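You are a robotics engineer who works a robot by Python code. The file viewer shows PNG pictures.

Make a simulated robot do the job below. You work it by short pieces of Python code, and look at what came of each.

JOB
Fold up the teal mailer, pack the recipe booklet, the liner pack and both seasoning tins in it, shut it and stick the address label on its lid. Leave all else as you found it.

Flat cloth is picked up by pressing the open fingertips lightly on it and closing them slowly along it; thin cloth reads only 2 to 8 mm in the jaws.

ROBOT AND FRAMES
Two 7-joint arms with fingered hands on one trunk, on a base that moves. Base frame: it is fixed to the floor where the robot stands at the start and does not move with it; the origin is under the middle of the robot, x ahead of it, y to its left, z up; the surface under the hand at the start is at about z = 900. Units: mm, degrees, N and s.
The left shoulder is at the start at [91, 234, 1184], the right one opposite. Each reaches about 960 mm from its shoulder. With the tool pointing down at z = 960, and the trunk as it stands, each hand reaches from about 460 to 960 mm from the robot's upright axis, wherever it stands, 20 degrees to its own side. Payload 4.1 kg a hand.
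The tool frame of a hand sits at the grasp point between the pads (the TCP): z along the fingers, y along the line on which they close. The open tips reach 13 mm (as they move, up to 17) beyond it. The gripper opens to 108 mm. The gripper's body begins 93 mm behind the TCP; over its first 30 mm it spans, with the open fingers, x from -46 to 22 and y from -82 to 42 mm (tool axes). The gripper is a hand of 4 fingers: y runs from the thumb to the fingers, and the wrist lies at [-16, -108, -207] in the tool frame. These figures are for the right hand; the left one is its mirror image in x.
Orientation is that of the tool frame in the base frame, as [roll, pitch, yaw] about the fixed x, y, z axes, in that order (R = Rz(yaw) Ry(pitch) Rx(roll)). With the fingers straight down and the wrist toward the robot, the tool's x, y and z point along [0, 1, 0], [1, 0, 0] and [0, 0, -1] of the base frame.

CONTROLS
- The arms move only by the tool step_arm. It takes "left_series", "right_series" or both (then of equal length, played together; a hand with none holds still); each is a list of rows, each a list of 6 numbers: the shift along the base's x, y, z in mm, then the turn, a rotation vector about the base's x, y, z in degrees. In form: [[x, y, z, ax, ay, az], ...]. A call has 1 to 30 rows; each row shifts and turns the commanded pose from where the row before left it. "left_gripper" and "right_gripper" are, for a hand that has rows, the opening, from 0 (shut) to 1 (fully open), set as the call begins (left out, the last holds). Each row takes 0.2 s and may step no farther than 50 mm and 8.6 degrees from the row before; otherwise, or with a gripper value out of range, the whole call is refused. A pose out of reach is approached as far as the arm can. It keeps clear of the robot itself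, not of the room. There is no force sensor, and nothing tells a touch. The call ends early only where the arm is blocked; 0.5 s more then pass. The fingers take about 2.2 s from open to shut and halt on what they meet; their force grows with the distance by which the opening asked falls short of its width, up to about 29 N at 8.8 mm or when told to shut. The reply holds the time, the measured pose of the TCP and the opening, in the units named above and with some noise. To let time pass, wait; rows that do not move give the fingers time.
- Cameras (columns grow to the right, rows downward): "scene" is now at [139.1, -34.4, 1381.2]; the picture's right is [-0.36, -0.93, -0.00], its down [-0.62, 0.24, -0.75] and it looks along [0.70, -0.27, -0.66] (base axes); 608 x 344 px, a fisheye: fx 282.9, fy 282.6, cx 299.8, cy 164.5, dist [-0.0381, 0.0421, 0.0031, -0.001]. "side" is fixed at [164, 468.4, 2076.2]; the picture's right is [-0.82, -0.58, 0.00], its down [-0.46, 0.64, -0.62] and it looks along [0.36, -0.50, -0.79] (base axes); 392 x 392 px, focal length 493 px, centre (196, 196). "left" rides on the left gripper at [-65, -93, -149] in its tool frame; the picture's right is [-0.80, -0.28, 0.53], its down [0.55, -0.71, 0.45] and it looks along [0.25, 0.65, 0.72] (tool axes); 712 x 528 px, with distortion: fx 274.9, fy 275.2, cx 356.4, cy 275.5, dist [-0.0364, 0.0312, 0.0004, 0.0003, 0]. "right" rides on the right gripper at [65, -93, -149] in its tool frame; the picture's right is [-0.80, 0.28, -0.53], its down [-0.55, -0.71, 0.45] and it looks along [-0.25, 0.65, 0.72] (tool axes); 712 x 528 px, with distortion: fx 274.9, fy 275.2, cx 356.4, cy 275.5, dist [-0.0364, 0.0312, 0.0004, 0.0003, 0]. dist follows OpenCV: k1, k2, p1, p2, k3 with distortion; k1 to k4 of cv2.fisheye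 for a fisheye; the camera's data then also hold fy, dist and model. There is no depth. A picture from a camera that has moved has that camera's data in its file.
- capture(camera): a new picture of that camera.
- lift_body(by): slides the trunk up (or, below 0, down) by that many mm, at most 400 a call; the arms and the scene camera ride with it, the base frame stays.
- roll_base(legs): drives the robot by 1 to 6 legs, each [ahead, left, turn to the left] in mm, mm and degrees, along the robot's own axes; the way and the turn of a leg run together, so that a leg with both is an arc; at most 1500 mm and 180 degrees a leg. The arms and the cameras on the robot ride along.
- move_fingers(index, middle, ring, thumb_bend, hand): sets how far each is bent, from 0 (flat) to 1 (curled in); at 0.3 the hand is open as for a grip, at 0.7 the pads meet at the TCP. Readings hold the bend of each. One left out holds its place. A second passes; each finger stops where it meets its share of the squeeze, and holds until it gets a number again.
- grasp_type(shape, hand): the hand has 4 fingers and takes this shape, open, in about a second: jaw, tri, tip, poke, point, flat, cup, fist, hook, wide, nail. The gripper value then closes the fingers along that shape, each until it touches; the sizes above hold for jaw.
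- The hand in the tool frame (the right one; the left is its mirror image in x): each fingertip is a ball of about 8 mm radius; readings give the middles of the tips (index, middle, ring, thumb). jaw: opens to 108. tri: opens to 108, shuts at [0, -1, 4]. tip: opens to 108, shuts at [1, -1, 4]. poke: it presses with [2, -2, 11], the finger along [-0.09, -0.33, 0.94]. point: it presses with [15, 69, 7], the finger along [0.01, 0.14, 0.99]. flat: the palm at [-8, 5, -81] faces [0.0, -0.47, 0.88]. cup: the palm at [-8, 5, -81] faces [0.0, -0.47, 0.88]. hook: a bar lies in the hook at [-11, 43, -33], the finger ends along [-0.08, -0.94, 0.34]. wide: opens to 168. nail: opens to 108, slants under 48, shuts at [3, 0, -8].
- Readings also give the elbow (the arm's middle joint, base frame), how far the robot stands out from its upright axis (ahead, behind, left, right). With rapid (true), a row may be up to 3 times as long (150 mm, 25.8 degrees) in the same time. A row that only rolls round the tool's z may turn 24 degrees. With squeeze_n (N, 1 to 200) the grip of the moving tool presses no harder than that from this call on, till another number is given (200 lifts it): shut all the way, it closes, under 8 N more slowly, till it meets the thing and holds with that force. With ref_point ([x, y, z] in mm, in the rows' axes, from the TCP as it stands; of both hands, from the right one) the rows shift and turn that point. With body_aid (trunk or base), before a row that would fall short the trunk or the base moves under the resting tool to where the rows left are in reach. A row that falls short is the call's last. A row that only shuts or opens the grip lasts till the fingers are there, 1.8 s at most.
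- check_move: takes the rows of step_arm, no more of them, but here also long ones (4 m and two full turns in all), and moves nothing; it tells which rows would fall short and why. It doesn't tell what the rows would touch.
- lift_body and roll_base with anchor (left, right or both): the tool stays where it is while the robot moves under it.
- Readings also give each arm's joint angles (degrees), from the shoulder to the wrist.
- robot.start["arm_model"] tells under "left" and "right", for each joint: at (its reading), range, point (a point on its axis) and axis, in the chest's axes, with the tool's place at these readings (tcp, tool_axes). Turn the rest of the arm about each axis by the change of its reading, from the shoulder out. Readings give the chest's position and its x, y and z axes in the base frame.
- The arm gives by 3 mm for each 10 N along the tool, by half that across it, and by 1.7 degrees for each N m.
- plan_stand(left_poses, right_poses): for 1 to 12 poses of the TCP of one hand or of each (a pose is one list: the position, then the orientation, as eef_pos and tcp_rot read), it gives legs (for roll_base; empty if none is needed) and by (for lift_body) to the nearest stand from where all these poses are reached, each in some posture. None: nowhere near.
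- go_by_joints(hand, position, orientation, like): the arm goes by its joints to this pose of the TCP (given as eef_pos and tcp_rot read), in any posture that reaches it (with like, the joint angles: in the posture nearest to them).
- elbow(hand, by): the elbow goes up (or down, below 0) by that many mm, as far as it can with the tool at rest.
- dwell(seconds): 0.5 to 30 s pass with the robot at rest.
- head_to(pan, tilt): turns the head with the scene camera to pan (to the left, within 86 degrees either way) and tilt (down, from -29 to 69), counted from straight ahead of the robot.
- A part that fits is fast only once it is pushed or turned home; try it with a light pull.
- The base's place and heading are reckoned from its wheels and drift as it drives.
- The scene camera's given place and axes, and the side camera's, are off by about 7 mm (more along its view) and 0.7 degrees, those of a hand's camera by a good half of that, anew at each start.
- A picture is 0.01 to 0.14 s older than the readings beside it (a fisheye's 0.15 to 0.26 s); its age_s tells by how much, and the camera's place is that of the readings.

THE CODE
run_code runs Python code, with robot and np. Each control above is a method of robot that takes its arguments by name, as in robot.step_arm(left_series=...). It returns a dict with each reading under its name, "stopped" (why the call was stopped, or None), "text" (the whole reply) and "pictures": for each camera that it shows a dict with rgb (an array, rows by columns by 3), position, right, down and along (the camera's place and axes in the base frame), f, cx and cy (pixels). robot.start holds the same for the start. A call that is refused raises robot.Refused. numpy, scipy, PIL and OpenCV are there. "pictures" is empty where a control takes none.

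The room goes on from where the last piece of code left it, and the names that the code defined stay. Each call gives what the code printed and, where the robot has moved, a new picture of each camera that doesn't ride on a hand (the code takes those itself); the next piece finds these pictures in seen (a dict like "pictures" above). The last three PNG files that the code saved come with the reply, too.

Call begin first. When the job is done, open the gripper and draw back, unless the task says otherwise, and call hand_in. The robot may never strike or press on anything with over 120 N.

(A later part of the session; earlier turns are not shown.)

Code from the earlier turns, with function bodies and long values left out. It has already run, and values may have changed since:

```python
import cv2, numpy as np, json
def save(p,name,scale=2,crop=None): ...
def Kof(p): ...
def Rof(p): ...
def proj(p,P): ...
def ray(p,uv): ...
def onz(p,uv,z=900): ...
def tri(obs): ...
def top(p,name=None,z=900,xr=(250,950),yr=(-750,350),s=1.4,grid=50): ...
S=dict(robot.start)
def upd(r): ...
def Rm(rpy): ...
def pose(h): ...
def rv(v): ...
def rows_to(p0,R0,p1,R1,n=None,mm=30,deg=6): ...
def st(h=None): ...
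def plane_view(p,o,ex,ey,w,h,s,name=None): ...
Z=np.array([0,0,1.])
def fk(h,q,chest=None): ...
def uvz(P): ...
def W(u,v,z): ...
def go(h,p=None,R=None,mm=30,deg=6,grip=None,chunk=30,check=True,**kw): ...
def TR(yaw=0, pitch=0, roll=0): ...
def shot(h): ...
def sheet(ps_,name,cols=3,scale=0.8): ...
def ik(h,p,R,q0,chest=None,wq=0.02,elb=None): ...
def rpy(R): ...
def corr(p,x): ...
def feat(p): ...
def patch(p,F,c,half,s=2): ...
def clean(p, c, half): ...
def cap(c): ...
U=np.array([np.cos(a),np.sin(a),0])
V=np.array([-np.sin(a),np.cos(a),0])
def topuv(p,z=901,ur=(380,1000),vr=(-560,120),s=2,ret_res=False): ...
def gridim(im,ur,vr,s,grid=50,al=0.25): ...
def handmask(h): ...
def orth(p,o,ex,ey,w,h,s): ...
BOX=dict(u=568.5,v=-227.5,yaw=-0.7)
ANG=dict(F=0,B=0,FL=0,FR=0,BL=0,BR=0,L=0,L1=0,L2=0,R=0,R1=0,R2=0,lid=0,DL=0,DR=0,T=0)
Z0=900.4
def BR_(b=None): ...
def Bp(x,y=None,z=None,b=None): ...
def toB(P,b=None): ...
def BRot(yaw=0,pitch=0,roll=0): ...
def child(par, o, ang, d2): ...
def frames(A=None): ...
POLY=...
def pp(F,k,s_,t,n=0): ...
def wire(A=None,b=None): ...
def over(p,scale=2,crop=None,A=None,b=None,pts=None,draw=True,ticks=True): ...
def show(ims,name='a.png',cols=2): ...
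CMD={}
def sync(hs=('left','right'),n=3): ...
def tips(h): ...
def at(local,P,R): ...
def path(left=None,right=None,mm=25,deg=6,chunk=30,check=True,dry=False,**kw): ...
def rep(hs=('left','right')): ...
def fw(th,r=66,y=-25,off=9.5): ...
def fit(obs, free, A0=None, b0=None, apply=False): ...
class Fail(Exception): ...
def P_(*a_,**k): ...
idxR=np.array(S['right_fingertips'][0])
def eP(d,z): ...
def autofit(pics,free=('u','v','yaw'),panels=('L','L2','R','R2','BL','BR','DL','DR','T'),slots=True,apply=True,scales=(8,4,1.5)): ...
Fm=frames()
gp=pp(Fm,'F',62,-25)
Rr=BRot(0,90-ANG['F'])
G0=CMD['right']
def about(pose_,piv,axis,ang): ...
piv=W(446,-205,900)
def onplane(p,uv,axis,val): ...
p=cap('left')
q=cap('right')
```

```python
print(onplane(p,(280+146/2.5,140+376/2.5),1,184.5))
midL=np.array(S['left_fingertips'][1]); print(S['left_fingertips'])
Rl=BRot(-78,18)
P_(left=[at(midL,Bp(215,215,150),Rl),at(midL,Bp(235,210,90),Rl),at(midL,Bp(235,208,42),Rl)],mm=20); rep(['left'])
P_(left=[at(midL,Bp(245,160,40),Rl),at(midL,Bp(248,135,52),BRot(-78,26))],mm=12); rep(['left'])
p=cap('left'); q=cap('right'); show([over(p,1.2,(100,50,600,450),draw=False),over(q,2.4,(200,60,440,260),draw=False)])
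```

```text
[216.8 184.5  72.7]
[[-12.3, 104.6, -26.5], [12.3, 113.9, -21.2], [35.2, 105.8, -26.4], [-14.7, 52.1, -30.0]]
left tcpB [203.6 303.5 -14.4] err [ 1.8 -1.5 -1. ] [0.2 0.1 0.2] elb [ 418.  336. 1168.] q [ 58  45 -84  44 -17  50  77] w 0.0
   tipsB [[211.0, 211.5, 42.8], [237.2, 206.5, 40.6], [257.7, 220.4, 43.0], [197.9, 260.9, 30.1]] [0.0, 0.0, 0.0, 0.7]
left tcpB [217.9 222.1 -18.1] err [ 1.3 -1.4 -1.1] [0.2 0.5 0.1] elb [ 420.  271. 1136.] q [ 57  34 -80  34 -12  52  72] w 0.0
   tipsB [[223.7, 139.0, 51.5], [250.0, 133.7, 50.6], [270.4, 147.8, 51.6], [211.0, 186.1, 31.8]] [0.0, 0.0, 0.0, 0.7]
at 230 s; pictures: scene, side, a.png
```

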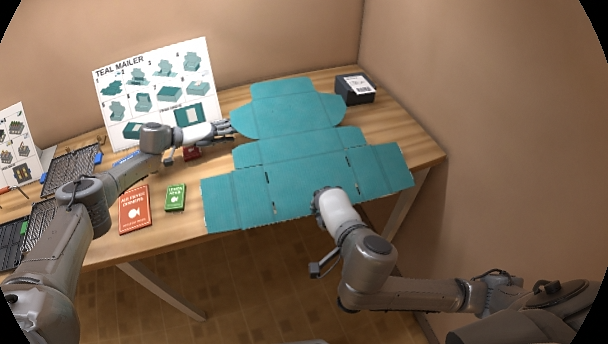

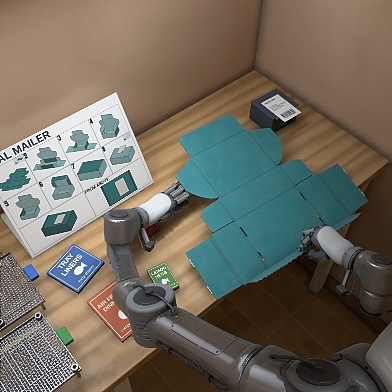

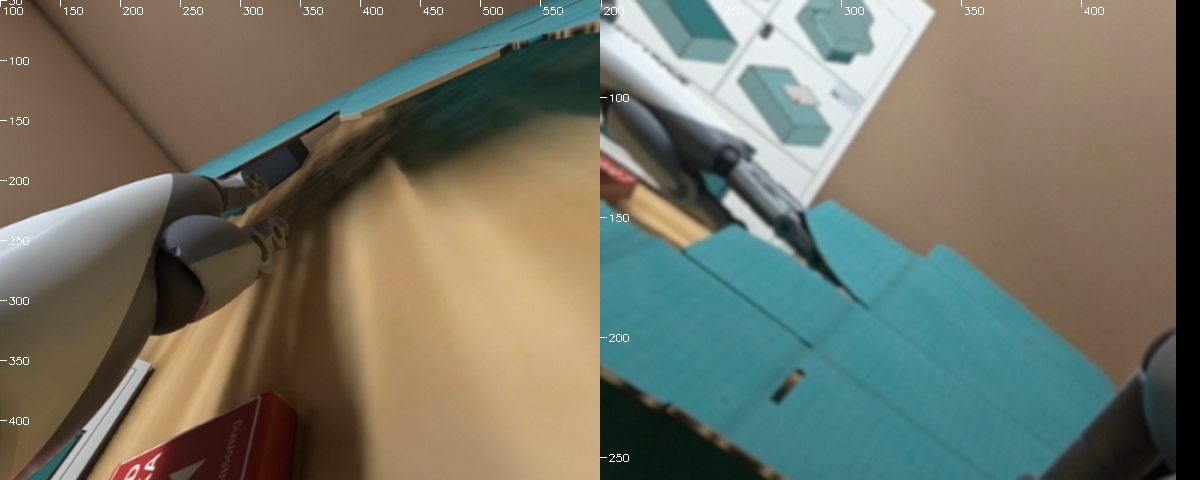

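```python
crease=Bp(-80.5,25,0)
def shift(pose_,d): return (pose_[0]+d,pose_[1])
Ga=about(G0,crease,V,-12)
Lp=CMD['left']
P_(right=[shift(Ga,1.5*Z),shift(Ga,38*U+1.5*Z),shift(Ga,38*U)],left=[shift(Lp,5*U),shift(Lp,40*U),shift(Lp,40*U)],mm=5,deg=2)
BOX['u']+=38
upd(robot.step_arm(right_series=[[0]*6],right_gripper=0.6)); upd(robot.dwell(seconds=0.5))
P_(right=(Bp(-85,25,140),BRot(0,8)),mm=15)
q=cap('right'); p=cap('left'); rep(); show([over(p,1.1,draw=False),over(q,1.1)])
```

```text
CHECK 13 ['left hand would fall short: row 11, 12 (row 11: joint 3 at its end (1 is at the shoulder); short by 6.0 mm and 0.0 degrees; the last pose is in reach with the trunk moved by -50.0 mm; with body_aid the robot looks for a place from which the rows are in reach)', 'left fingertips at the last pose, as now bent (base frame): [[720.0, -294.0, 953.0], [742.0, -307.0, 951.0], [766.0, -300.0, 952.0], [723.0, -246.0, 933.0]]']
Traceback (most recent call last):
  File "code36", line 6, in <module>
    P_(right=[shift(Ga,1.5*Z),shift(Ga,38*U+1.5*Z),shift(Ga,38*U)],left=[shift(Lp,5*U),shift(Lp,40*U),shift(Lp,40*U)],mm=5,deg=2)
    ~~^^^^^^^^^^^^^^^^^^^^^^^^^^^^^^^^^^^^^^^^^^^^^^^^^^^^^^^^^^^^^^^^^^^^^^^^^^^^^^^^^^^^^^^^^^^^^^^^^^^^^^^^^^^^^^^^^^^^^^^^^^^
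  File "code25", line 4, in P_
    if not path(*a_,**k): raise Fail()
                          ^^^^^^^^^^^^
Fail
at 230 s; pictures: scene, side
```

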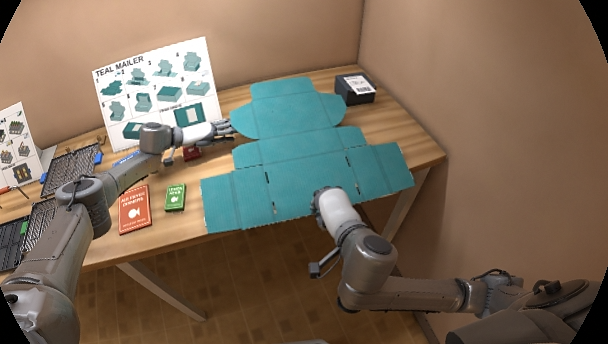

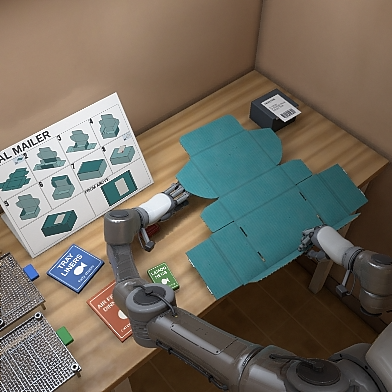

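```python
Ga=about(G0,crease,V,-14)
L2=at(midL,Bp(262,130,66),BRot(-76,30))
P_(right=[shift(Ga,1.5*Z),shift(Ga,35*U+1.5*Z),shift(Ga,35*U)],left=[Lp,L2,L2],mm=5,deg=2)
BOX['u']+=35
upd(robot.step_arm(right_series=[[0]*6],right_gripper=0.6)); upd(robot.dwell(seconds=0.5))
P_(right=(Bp(-85,25,140),BRot(0,8)),mm=15)
q=cap('right'); p=cap('left'); rep(); show([over(p,1.1,draw=False),over(q,1.1)])
```

```text
left tcpB [196.3 209.9  -9.9] err [ 2.5  0.  -0.6] [0.  0.1 0.1] elb [ 415.  257. 1126.] q [ 56  32 -77  31  -9  52  69] w 0.0
   tipsB [[202.6, 133.5, 61.2], [229.4, 126.5, 65.8], [249.7, 142.4, 65.8], [189.5, 177.1, 42.2]] [0.01, 0.0, 0.0, 0.7]
right tcpB [-86.   25.5 140.8] err [-1.   0.5  0.8] [-0.2  0.1  0.1] elb [ 169. -442. 1037.] q [  36   29  -48  136   11 -105   60] w 64.7
   tipsB [[-45.6, 34.4, 142.4], [-45.8, 15.2, 142.6], [-45.1, -1.2, 146.6], [-124.8, 21.9, 132.0]] [0.46, 0.46, 0.46, 0.46]
at 238 s; pictures: scene, side, a.png
```

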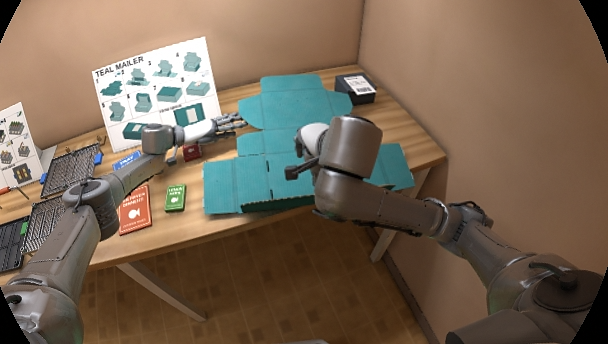

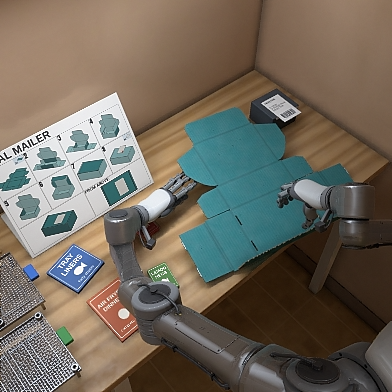

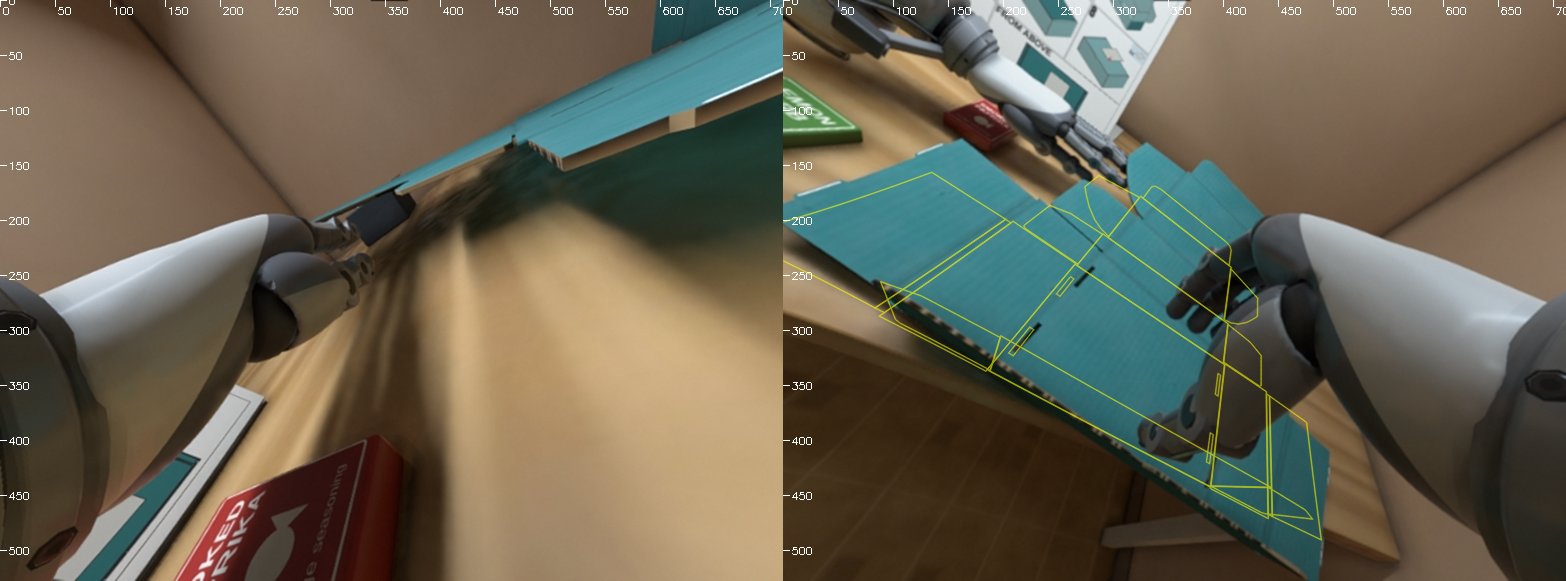

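```python
BOX['tilt']=12.0
def Bp(x,y=None,z=None,b=None):
    P=np.array(x if y is None else [x,y,z],float)
    if b is not None and b.get('tilt',0): c=np.array([-80.5,0,0]); P=(P-c)@rv([0,-b['tilt'],0]).T+c
    b=b or BOX
    return P@BR_(b).T+W(b['u'],b['v'],Z0)
def wire(A=None,b=None):
    b=b or BOX; F=frames(A); out={k:Bp(np.array([pp(F,k,*q) for q in POLY[k]]),b=b) for k in POLY}
    for i,(sx,sy) in enumerate([(1,1),(1,-1),(-1,1),(-1,-1)]):
        out['slot%d'%i]=Bp(np.array([[sx*26,sy*112,0],[sx*59,sy*112,0],[sx*59,sy*116.5,0],[sx*26,sy*116.5,0]]),b=b)
    return out
s_=cap('scene'); sd=cap('side'); BOX['yaw']=-10
autofit([q,s_,sd],free=('u','v','yaw','tilt'),scales=(14,8,4,1.5))
show([over(sd,3,(140,80,370,310)),over(q,1.3)]); rep(['left'])
```

```text
autofit {'u': np.float64(527.0), 'v': np.float64(-223.0), 'yaw': np.float64(-13.0), 'tilt': np.float64(12.7)}
left tcpB [168.3 231.6  -9.9] err [ 2.4  0.4 -0.6] [0.  0.1 0.1] elb [ 415.  257. 1126.] q [ 56  32 -77  31  -9  52  69] w 0.0
   tipsB [[186.1, 157.1, 61.2], [213.7, 154.2, 65.8], [231.3, 173.0, 65.8], [166.5, 198.2, 42.2]] [0.01, 0.0, 0.0, 0.7]
at 238 s; pictures: a.png
```

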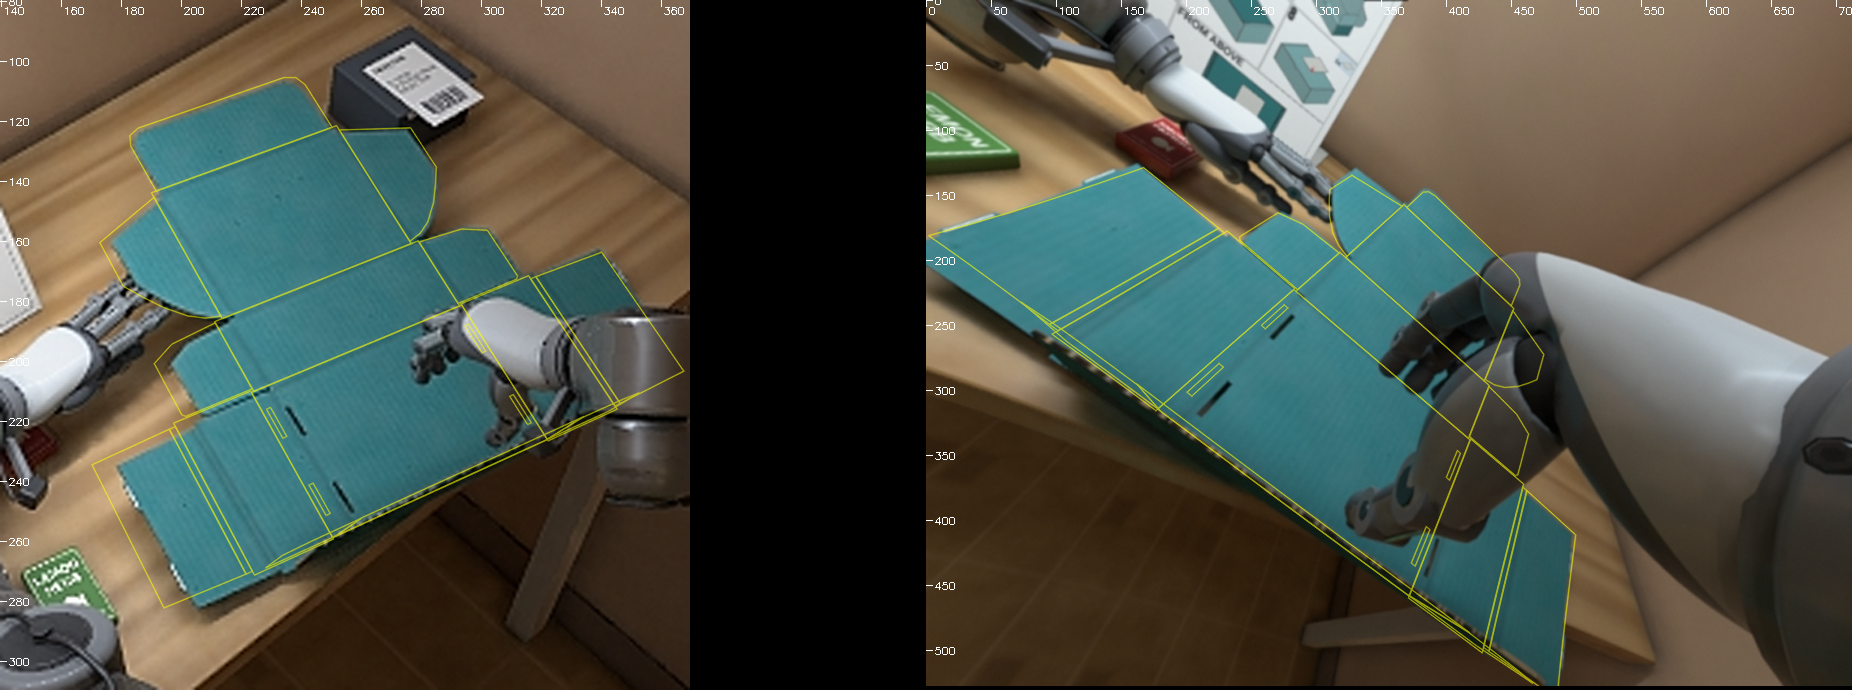

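```python
BOX.update(u=525,v=-232,yaw=-11,tilt=0)
P_(right=(Bp(-30,15,150),BRot(5,0)))
upd(robot.grasp_type(shape='point',hand='right')); 
Rr=BRot(5,0)
P_(right=at(idxR,Bp(35,35,70),Rr),mm=20); P_(right=at(idxR,Bp(35,35,5),Rr),mm=6); upd(robot.dwell(seconds=0.5)); rep()
q=cap('right'); sd=cap('side'); p=cap('left')
ANG['B']=20
autofit([q,sd],free=('u','v','yaw'),panels=('L','L2','R','R2'),scales=(10,6,3,1.5))
autofit([q,sd],free=('B','lid'),panels=('BL','BR','DL','DR','T'),slots=False,scales=(8,4,1.5)); rep(['left'])
show([over(sd,3,(140,80,370,310)),over(q,1.3)])
```

```text
left tcpB [177.1 235.1 -10.9] err [ 3.   0.6 -1.6] [0.1 0.1 0.2] elb [ 415.  261. 1129.] q [ 56  32 -77  31  -9  52  69] w 0.0
   tipsB [[192.9, 158.4, 64.3], [220.6, 156.6, 58.5], [238.1, 174.3, 64.7], [174.2, 201.7, 41.1]] [0.0, 0.01, 0.0, 0.7]
right tcpB [-31.2  14.5   7.7] err [ 0.6 -0.1  3.1] [-0.3 -0.8 -0.2] elb [ 144. -433. 1007.] q [ 31  28 -51 115  10 -87  58] w 103.6
   tipsB [[35.4, 34.0, 9.1], [-38.9, 2.3, 68.0], [-41.2, -13.1, 75.0], [1.3, 28.3, 37.2]] [0.28, 0.99, 1.0, 0.99]
autofit {'u': np.float64(513.2), 'v': np.float64(-239.6), 'yaw': np.float64(-10.6)}
autofit {'B': np.float64(16.5), 'lid': np.float64(1.4)}
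left tcpB [189.  243.5 -10.9] err [ 3.   0.6 -1.6] [0.1 0.1 0.2] elb [ 415.  261. 1129.] q [ 56  32 -77  31  -9  52  69] w 0.0
   tipsB [[204.3, 166.6, 64.3], [231.9, 164.6, 58.5], [249.6, 182.2, 64.7], [185.9, 210.0, 41.1]] [0.0, 0.01, 0.0, 0.7]
at 246 s; pictures: scene, side, a.png
```

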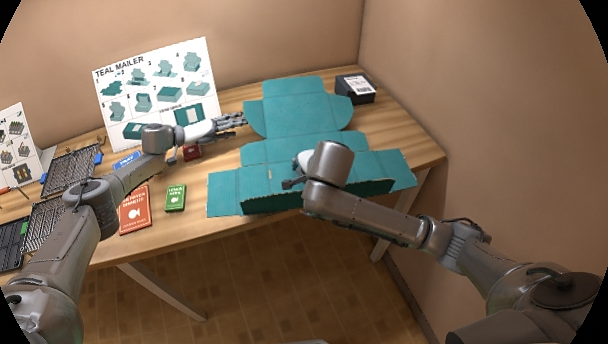

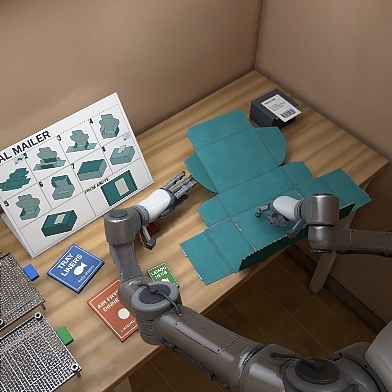

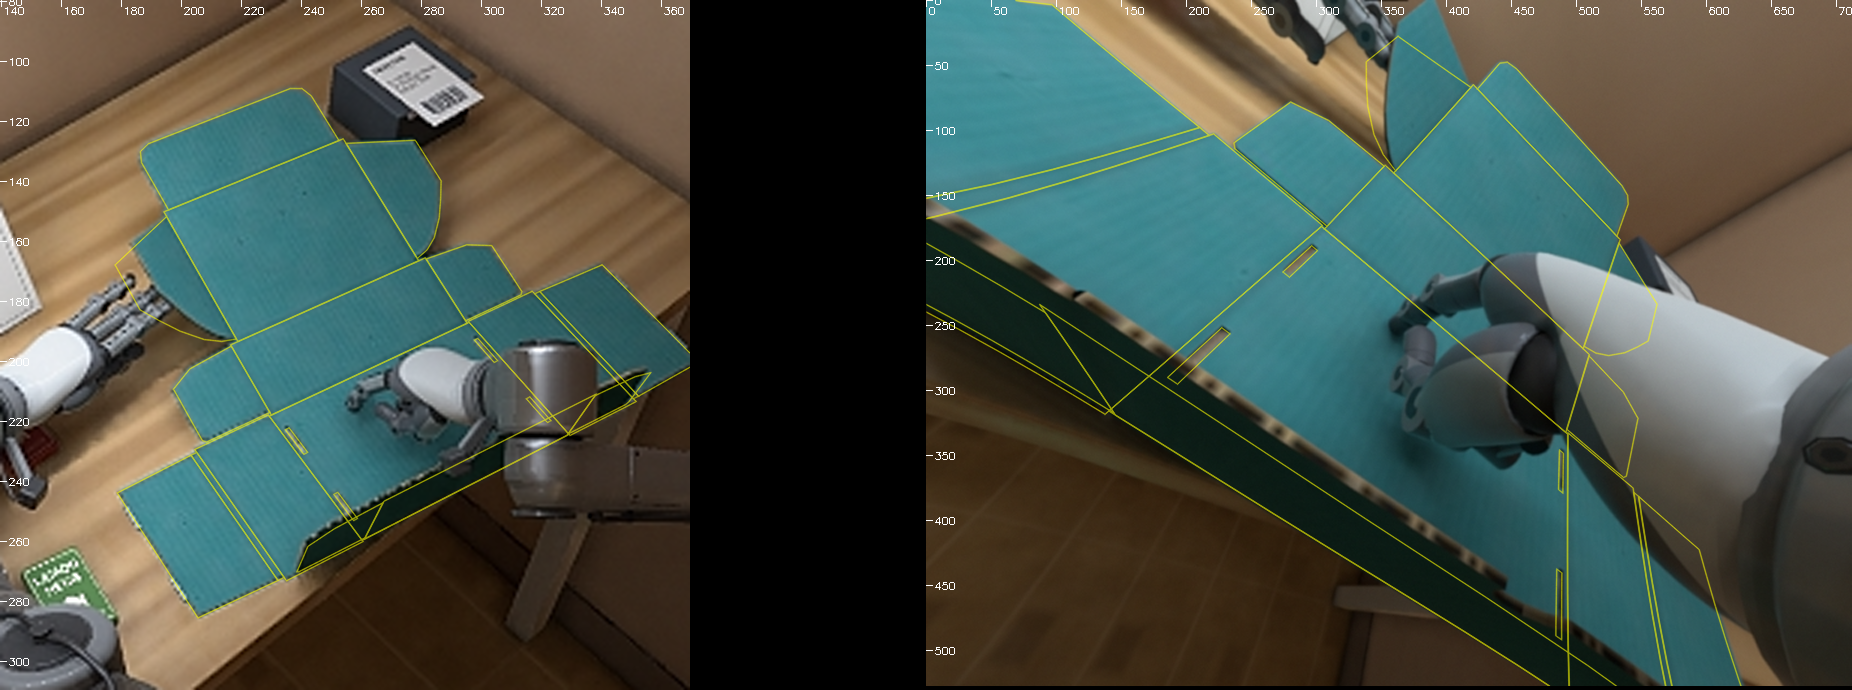

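```python
err={h:CMD[h][0]-pose(h)[0] for h in CMD}
r=upd(robot.roll_base(legs=[[35,0,-8]],anchor='both')); print(r['stopped'],S['robot x, y, heading']); upd(robot.dwell(seconds=0.5)); rep()
q=cap('right'); p=cap('left')
autofit([q],free=('u','v','yaw'),panels=('L','L2','R','R2'),scales=(6,3,1.5))
show([over(p,1),over(q,1)])
```

```text
None [-27.4, -0.9, -35.2]
left tcpB [188.  243.1 -10.7] err [ 2.   0.2 -1.4] [0.1 0.6 0.1] elb [ 452.  330. 1135.] q [ 44  51 -68  59 -12  39  71] w 103.8
   tipsB [[203.1, 167.5, 63.2], [231.3, 164.4, 58.6], [249.1, 182.0, 64.6], [185.2, 209.8, 41.4]] [0.01, 0.01, 0.0, 0.7]
right tcpB [-20.3  22.8   7.7] err [ 1.3 -1.7  3.1] [-0.1 -1.5 -0.3] elb [ 142. -430.  999.] q [ 33  22 -57 115   8 -88  58] w 103.6
   tipsB [[42.7, 42.9, 8.4], [-28.6, 10.2, 67.8], [-31.2, -5.3, 74.7], [12.1, 36.0, 37.7]] [0.29, 0.99, 1.0, 0.99]
autofit {'u': np.float64(511.9), 'v': np.float64(-240.3), 'yaw': np.float64(-10.6)}
at 249 s; pictures: scene, side, a.png
```

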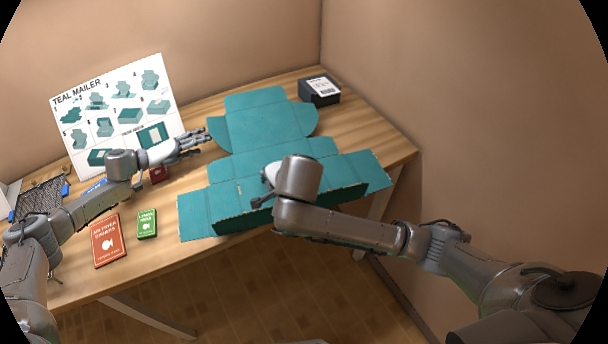

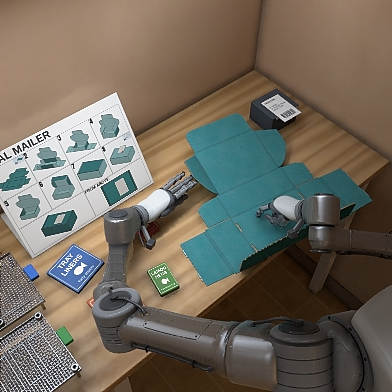

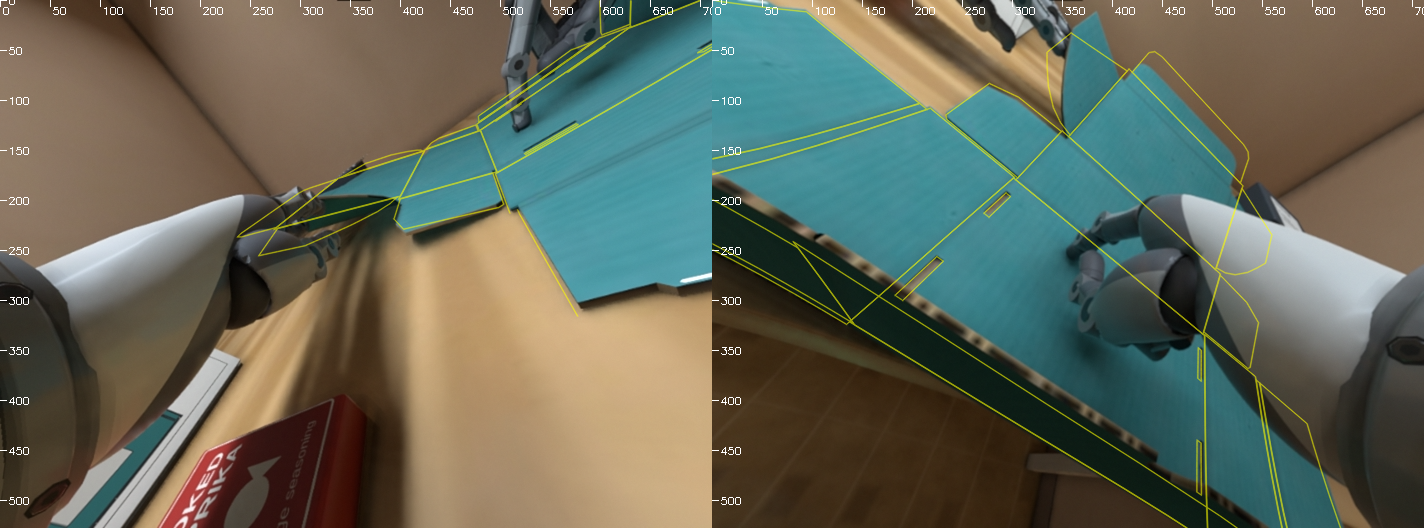

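```python
P_(right=shift(CMD['right'],-2.5*Z),check=False)
upd(robot.move_fingers(index=0.16,ring=0.14,hand='left')); rep(['left'])
P_(left=[at(midL,Bp(228,140,60),BRot(-72,30)),at(midL,Bp(222,112,62),BRot(-80,32))],mm=6,deg=2); rep()
q=cap('right'); p=cap('left')
show([over(p,2,(200,100,560,364),draw=False),over(q,2,(200,0,560,264))])
```

```text
left tcpB [188.7 244.3 -10.6] err [ 1.8  0.2 -1.3] [0.1 0.5 0.2] elb [ 454.  328. 1132.] q [ 44  51 -68  59 -12  39  70] w 30.6
   tipsB [[204.4, 169.5, 54.2], [230.6, 166.1, 57.0], [242.1, 189.7, 40.9], [186.0, 211.0, 41.5]] [0.06, 0.02, 0.14, 0.72]
left tcpB [197.4 195.6 -17.2] err [ 2.4  1.7 -0.9] [0.2 0.8 0.2] elb [ 470.  253. 1123.] q [ 50  41 -73  42 -10  55  66] w 29.7
   tipsB [[199.1, 122.9, 49.5], [227.1, 115.3, 52.7], [240.2, 134.4, 36.7], [188.7, 165.3, 36.1]] [0.07, 0.02, 0.14, 0.72]
right tcpB [-19.9  24.1   6.1] err [ 0.5 -1.2  4. ] [-0.1 -1.8 -0.7] elb [ 140. -430.  999.] q [ 33  22 -57 114   8 -88  58] w 103.8
   tipsB [[45.8, 43.5, 9.4], [-28.6, 11.5, 66.1], [-31.2, -4.0, 73.0], [12.4, 37.1, 36.2]] [0.29, 0.99, 1.0, 0.99]
at 253 s; pictures: scene, side, a.png
```

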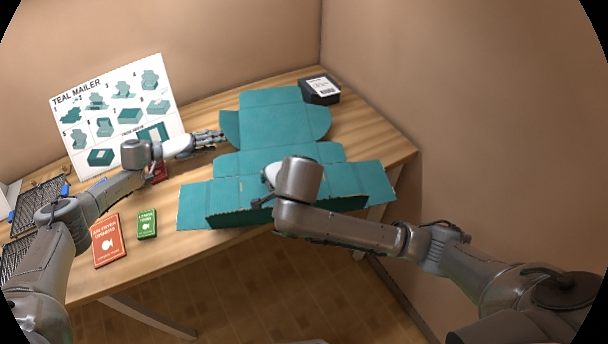

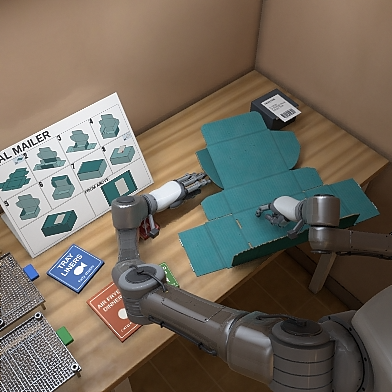

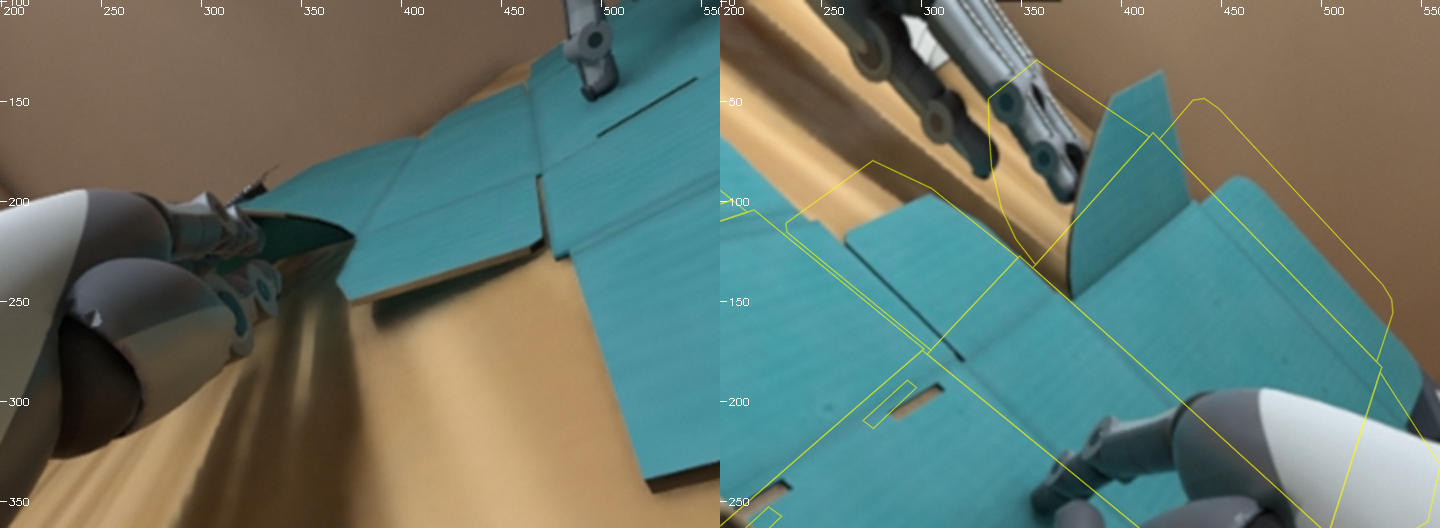

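```python
P_(left=[at(midL,Bp(222,150,52),BRot(-80,26)),at(midL,Bp(215,195,50),BRot(-78,22)),at(midL,Bp(190,205,120),BRot(-70,15))],mm=10,deg=3)
P_(right=[at(idxR,Bp(42,43,30),Rr),at(idxR,Bp(42,43,140),Rr)],mm=20)
upd(robot.grasp_type(shape='jaw',hand='right'))
q=cap('right'); p=cap('left'); sd=cap('side'); ANG.update(B=3,lid=0,F=88); BOX['yaw']=-22
autofit([q,p,sd],free=('u','v','yaw'),panels=('L','L2','R','R2','BL','BR'),scales=(14,8,4,1.5))
autofit([q,p,sd],free=('B','lid','DL'),panels=('BL','BR','DL','DR','T'),slots=False,scales=(8,4,1.5))
show([over(p,1.1),over(q,1.1)])
```

```text
autofit {'u': np.float64(505.0), 'v': np.float64(-237.8), 'yaw': np.float64(-19.0)}
autofit {'B': np.float64(-0.5), 'lid': np.float64(0.4), 'DL': np.float64(23.9)}
at 261 s; pictures: scene, side, a.png
```

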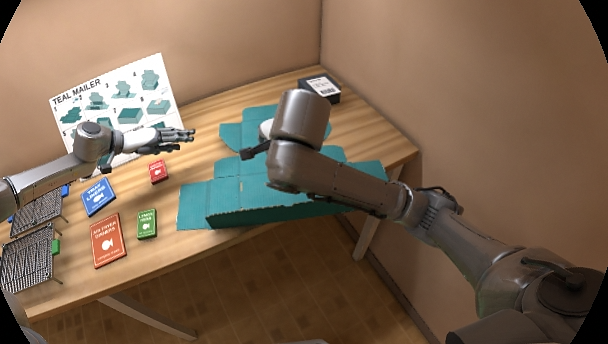

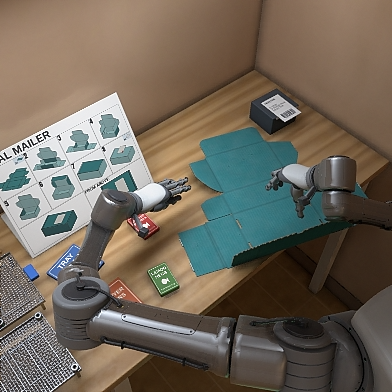

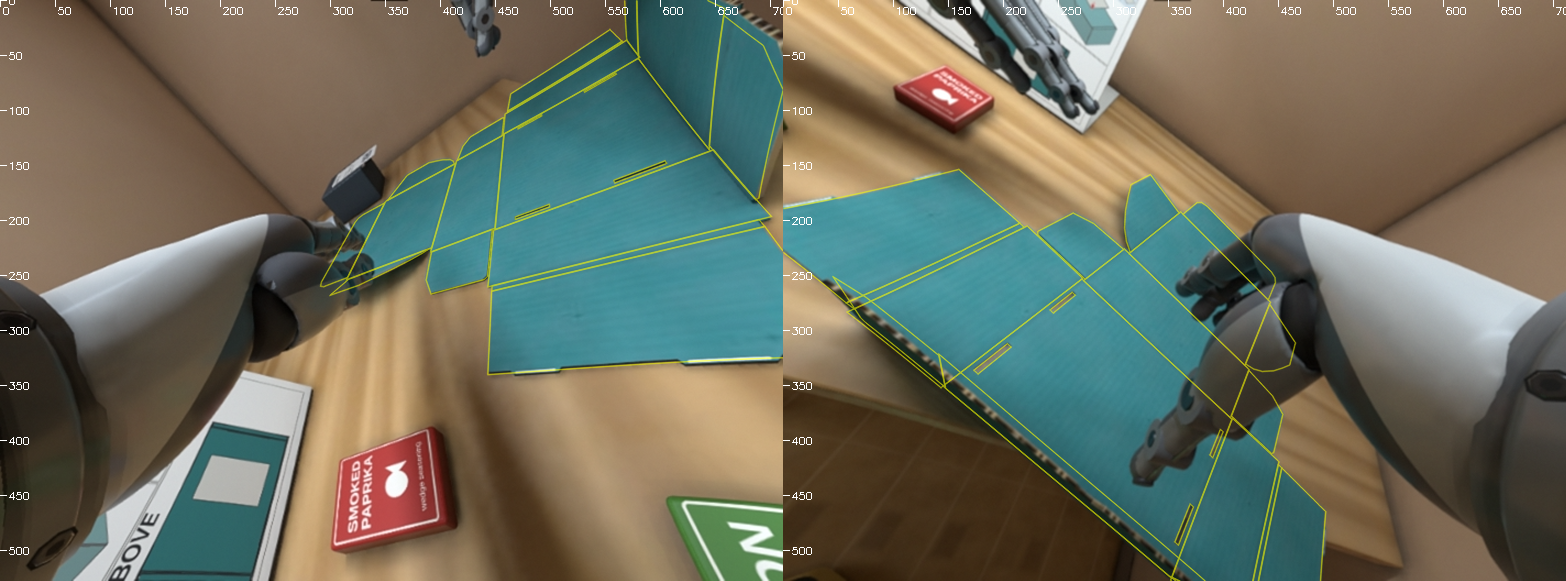

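```python
ANG.update(B=0,lid=0,F=82)
def touch(h,pose_,press,step=2.0,maxd=25,dirn=None,thr=1.6,verbose=True):
    # go to pose_ (above contact), step along dirn until the arm lags, then press a further 'press' mm
    dirn=-Z if dirn is None else np.array(dirn,float)
    P_(**{h:pose_},mm=15); upd(robot.dwell(seconds=0.5)); 
    def lag(): return np.max((CMD[h][0]+np.array(T0)@CMD[h][1].T-tips(h))@dirn-b0)
    T0=np.array(S[h+'_fingertips']); b0=0; b0=(CMD[h][0]+T0@CMD[h][1].T-tips(h))@dirn
    d=0
    while d<maxd:
        P_(**{h:shift(CMD[h],dirn*step)},check=False); d+=step; upd(robot.dwell(seconds=0.5)); l=lag()
        if l>thr: break
    else: raise Fail('no contact')
    if press-l>0.3: P_(**{h:shift(CMD[h],dirn*(press-l))},check=False); upd(robot.dwell(seconds=0.5))
    if verbose: print('touch at',d,'lag',round(l,1),'now',round(lag(),1))
P_(left=(Bp(130,330,150),BRot(-60,15)))
Rr=BRot(45,0)
P_(right=(Bp(15,15,130),Rr)); touch('right',(Bp(15,15,19),Rr),5); rep(['right'])
G=CMD['right']; c0=Bp(0,0,0); c1=W(500,-225,Z0)
P_(right=[shift(about(G,c0,Z,19*s),(c1-c0)*s) for s in (0.25,0.5,0.75,1)],mm=4,deg=2.5)
BOX.update(u=500,v=-225,yaw=0)
q=cap('right'); p=cap('left'); sd=cap('side')
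autofit([q,p,sd],free=('u','v','yaw'),panels=('L','L2','R','R2','BL','BR','DR','T'),scales=(14,8,4,1.5)); rep(['right'])
show([over(p,1.1),over(q,1.1)])
```

```text
touch at 2.0 lag 1.6 now 1.0
right tcpB [15.4 14.7 14.7] err [ 0.4 -0.3  1.1] [ 0.7 -0.9 -0.4] elb [ 147. -462. 1026.] q [ 36  26 -48 111  34 -73  21] w 104.0
   tipsB [[52.2, 64.4, 12.1], [66.8, 51.5, 12.4], [79.7, 38.9, 15.8], [-23.1, -33.0, 11.4]] [0.3, 0.3, 0.3, 0.33]
autofit {'u': np.float64(500.3), 'v': np.float64(-235.5), 'yaw': np.float64(-1.4)}
right tcpB [14.4 25.7 14.8] err [ 0.3 -0.1  1.2] [ 0.6 -0.6 -0.5] elb [ 160. -484. 1048.] q [ 40  29 -50 110  49 -68   4] w 104.0
   tipsB [[50.1, 76.1, 12.0], [65.0, 63.6, 12.3], [78.1, 51.4, 15.8], [-23.0, -22.9, 11.7]] [0.3, 0.3, 0.3, 0.33]
at 270 s; pictures: scene, side, a.png
```

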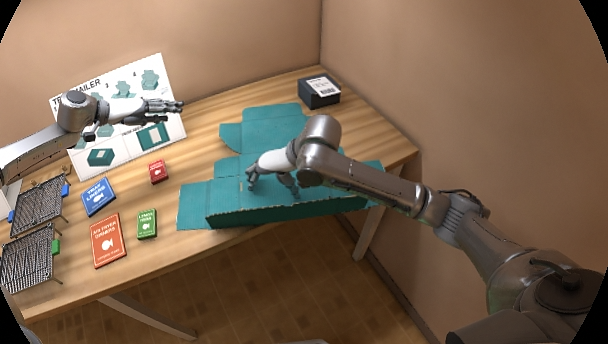

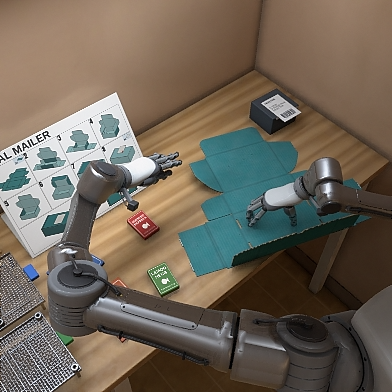

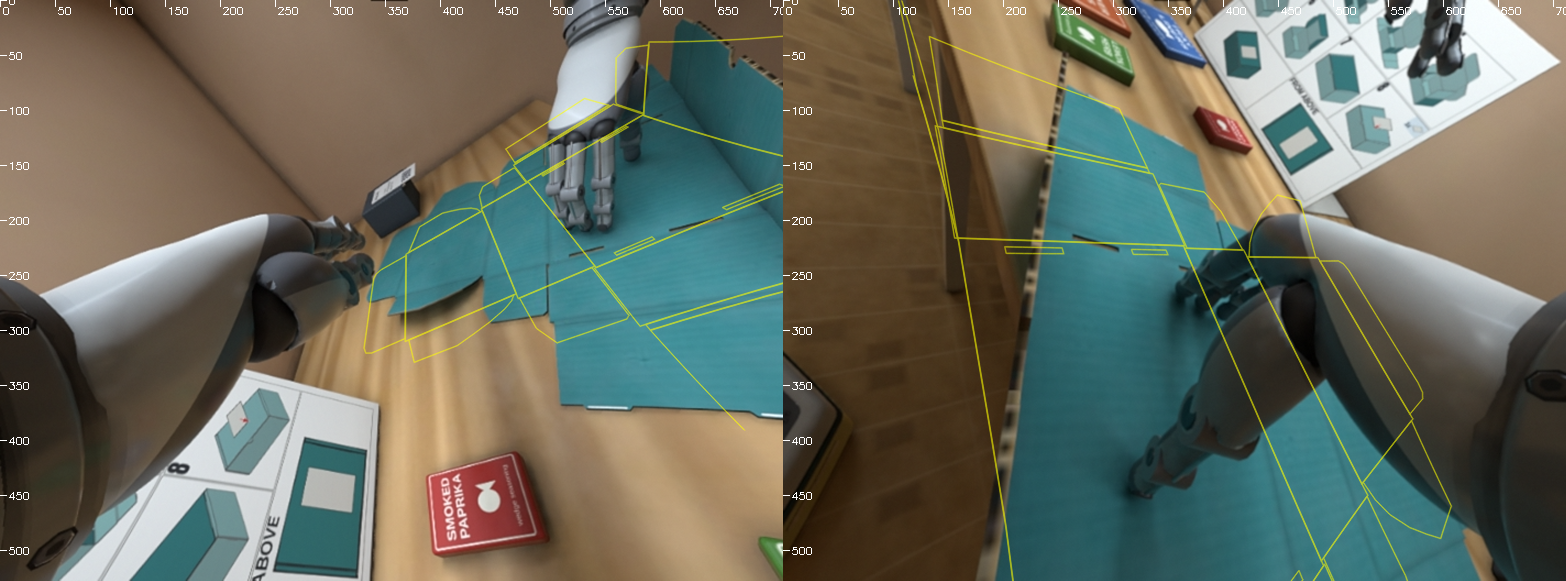

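```python
BOX.update(u=505,v=-237.8,yaw=-19)
P_(right=(Bp(10,0,60),BRot(70,0)))
upd(robot.grasp_type(shape='wide',hand='right')); print(S['right_fingertips'])
T=np.array(S['right_fingertips']); 
P_(right=(Bp(10,0,20),BRot(85,0))); rep(['right'])
p=cap('left'); s_=cap('scene'); t,R=pose('right')
show([plane_view(s_,t+R@np.array([0,130,-170]),-R[:,1],R[:,2],260,200,2.5),over(p,3,(440,50,712,220),draw=False)])
```

```text
[[7.5, 90.9, -19.1], [-10.5, 88.6, -16.8], [-27.8, 90.8, -21.7], [-9.8, -89.7, -16.2]]
right tcpB [11.3  2.6 22.1] err [1.3 2.6 2.1] [ 0.8 -0.3 -0.4] elb [ 175. -508. 1088.] q [ 46  33 -49 104  72 -68 -24] w 165.6
   tipsB [[11.5, 93.9, 44.1], [29.8, 92.7, 42.0], [48.0, 90.3, 46.6], [12.7, -87.8, 37.0]] [0.11, 0.14, 0.1, 0.0]
at 273 s; pictures: scene, side, a.png
```

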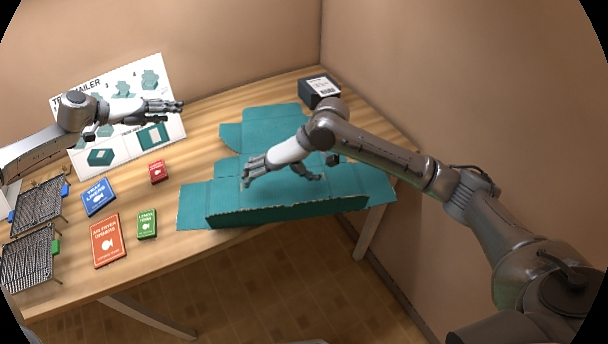

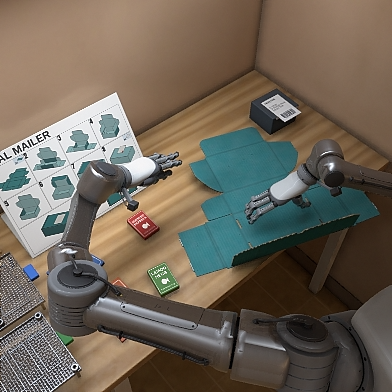

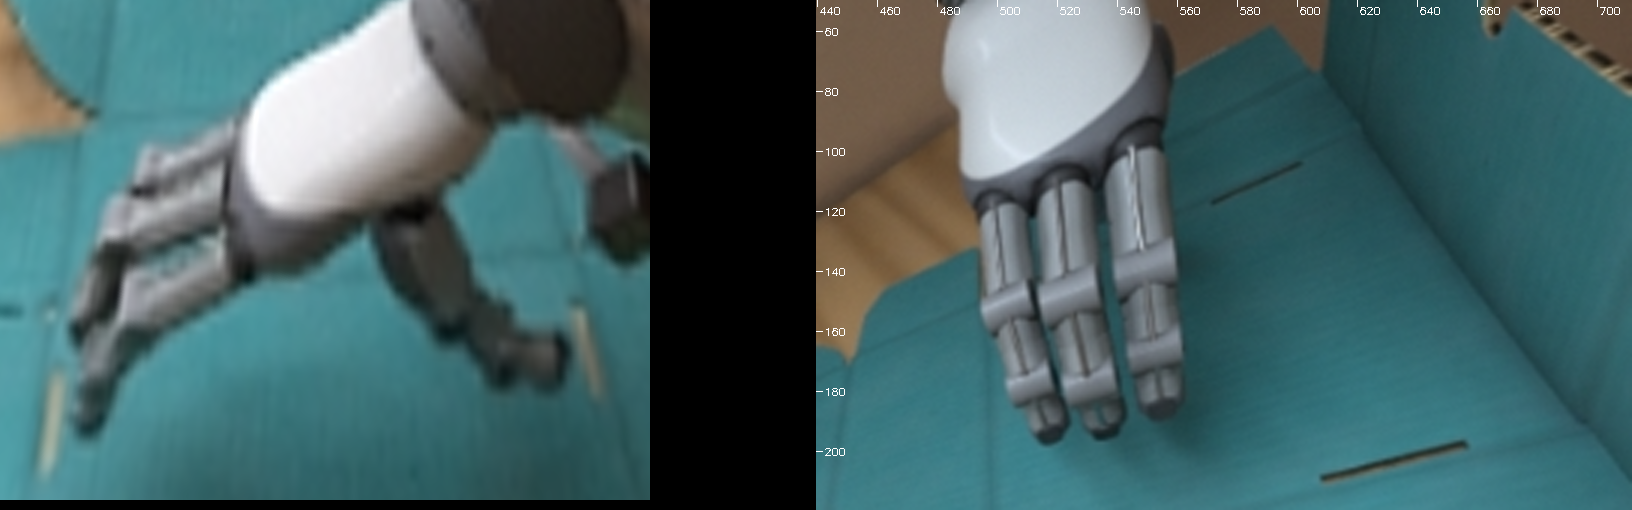

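```python
upd(robot.move_fingers(index=0.03,middle=0.04,ring=0.03,hand='right')); sync(('right',)); T=np.array(S['right_fingertips']); print(T)
fz=T[:3].mean(0); th=T[3]; pit=-np.degrees(np.arctan2(th[2]-T[:3,2].max(),fz[1]-th[1])); print(pit)
Rr=BRot(85,pit); loc=(T[1]+th)/2; loc[2]=(T[:3,2].max()+th[2])/2
P_(right=at(loc,Bp(22,5,20),Rr),mm=10); rep(['right'])
P_(right=at(loc,Bp(22,5,3),Rr),mm=4); upd(robot.dwell(seconds=0.5)); rep(['right'])
G=CMD['right']; c0=Bp(0,0,0); c1=W(500,-228,Z0)
P_(right=[shift(about(G,c0,Z,19*s),(c1-c0)*s) for s in (0.25,0.5,0.75,1)],mm=4,deg=2.5)
BOX.update(u=500,v=-228,yaw=0)
q=cap('right'); p=cap('left'); sd=cap('side')
autofit([q,p,sd],free=('u','v','yaw'),panels=('L','L2','R','R2','BL','BR','DR','T'),scales=(14,8,4,1.5)); rep(['right'])
show([over(p,1.1),over(q,1.1)])
```

```text
[[ 11.8  99.6 -22.4]
 [-10.6  93.3  -6.7]
 [-33.6  96.8 -18. ]
 [ -9.8 -89.7 -16.2]]
2.919677975169197
right tcpB [10.3  1.4  8.5] err [-1.5 -3.2  0. ] [0.  0.1 0.4] elb [ 174. -504. 1081.] q [ 44  33 -49 102  74 -66 -27] w 175.7
   tipsB [[6.5, 100.5, 35.2], [29.7, 98.8, 23.3], [51.9, 98.6, 33.8], [12.8, -89.5, 20.1]] [0.02, 0.1, 0.04, 0.0]
right tcpB [11.4  2.9 -6.1] err [-0.4 -1.8  2.4] [-0.9  0.6  0.3] elb [ 172. -500. 1077.] q [ 44  32 -50 101  72 -66 -28] w 177.4
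   tipsB [[7.7, 102.4, 19.0], [30.9, 110.4, 11.5], [53.6, 99.4, 18.5], [15.4, -89.8, 8.1]] [0.03, 0.04, 0.03, 0.0]
autofit {'u': np.float64(504.1), 'v': np.float64(-230.4), 'yaw': np.float64(0.7)}
right tcpB [ 6.   3.7 -4.8] err [-1.7 -3.3  3.7] [-0.9  0.1 -0.2] elb [ 199. -488. 1092.] q [ 49  30 -51  95  85 -72 -48] w 177.4
   tipsB [[4.2, 103.2, 20.6], [27.7, 110.8, 13.2], [50.1, 99.3, 20.2], [8.1, -89.0, 9.1]] [0.03, 0.04, 0.03, 0.0]
at 281 s; pictures: scene, side, a.png
```

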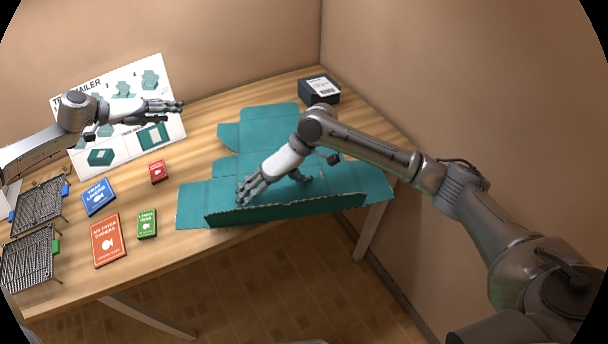

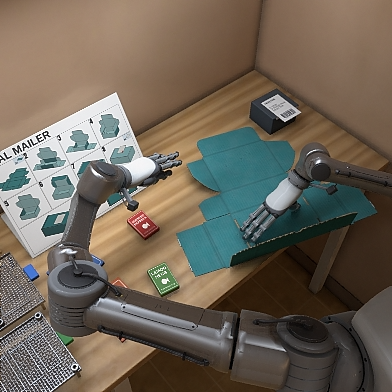

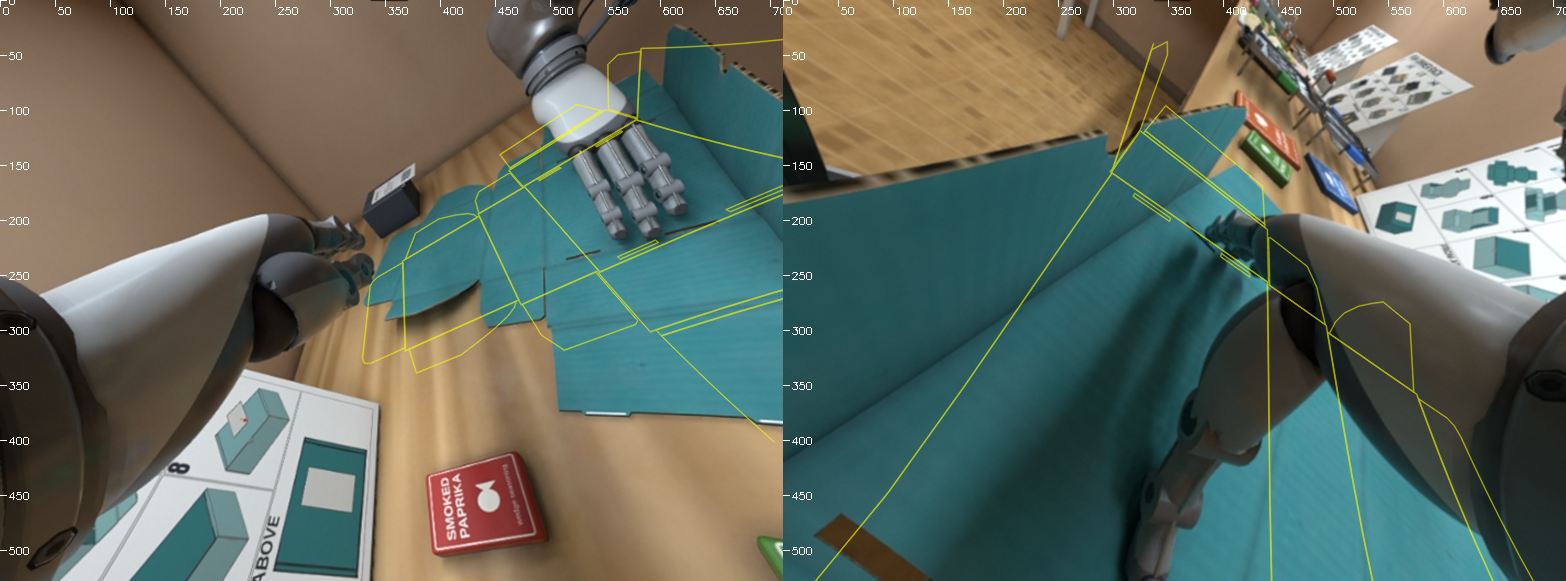

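```python
BOX.update(u=505,v=-230,yaw=-19)
autofit([q,p,sd],free=('u','v','yaw'),panels=('L','L2','R','R2','BL','BR','DR','T'),scales=(8,4,1.5))
th=tips('right')[3]; G=CMD['right']; ax=G[1][:,0]
G2=about(G,th,ax,4.5)
if (G2[0]+G2[1]@np.array([0,100,-15]))[2]>(G[0]+G[1]@np.array([0,100,-15]))[2]: G2=about(G,th,ax,-4.5)
P_(right=G2,deg=1.5); upd(robot.dwell(seconds=1)); rep(['right'])
G=CMD['right']; c0=Bp(0,0,0); dy=-BOX['yaw']
P_(right=[about(G,c0,Z,dy*s) for s in (0.25,0.5,0.75,1)],mm=4,deg=2.5)
BOX.update(yaw=-3)
q=cap('right'); p=cap('left'); sd=cap('side')
autofit([q,p,sd],free=('u','v','yaw'),panels=('L','L2','R','R2','BL','BR','DR','T'),scales=(14,8,4,1.5)); rep(['right'])
show([over(p,1.1),over(sd,2.5,(140,80,370,310))])
```

```text
autofit {'u': np.float64(509.7), 'v': np.float64(-235.2), 'yaw': np.float64(-18.3)}
right tcpB [ 0.3  8.1 -9.6] err [ 1.7 -2.2  6.4] [ 0.4 -0.4  0.2] elb [ 208. -486. 1098.] q [ 50  30 -53  95  82 -72 -46] w 177.4
   tipsB [[-34.6, 102.5, 10.4], [-14.3, 120.7, 8.8], [9.9, 114.1, 10.0], [32.8, -77.9, 9.3]] [0.03, 0.02, 0.03, 0.0]
autofit {'u': np.float64(510.5), 'v': np.float64(-234.8), 'yaw': np.float64(-14.5)}
right tcpB [ -6.    7.1 -10.5] err [-1.3 -1.9  5.5] [ 0.1 -0.4 -1.1] elb [ 227. -475. 1110.] q [ 53  27 -54  89  90 -80 -64] w 177.8
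   tipsB [[-62.6, 91.3, 8.9], [-45.4, 116.7, 7.7], [-21.7, 114.0, 8.9], [45.1, -69.0, 9.1]] [0.03, 0.0, 0.03, 0.0]
at 285 s; pictures: scene, side, a.png
```

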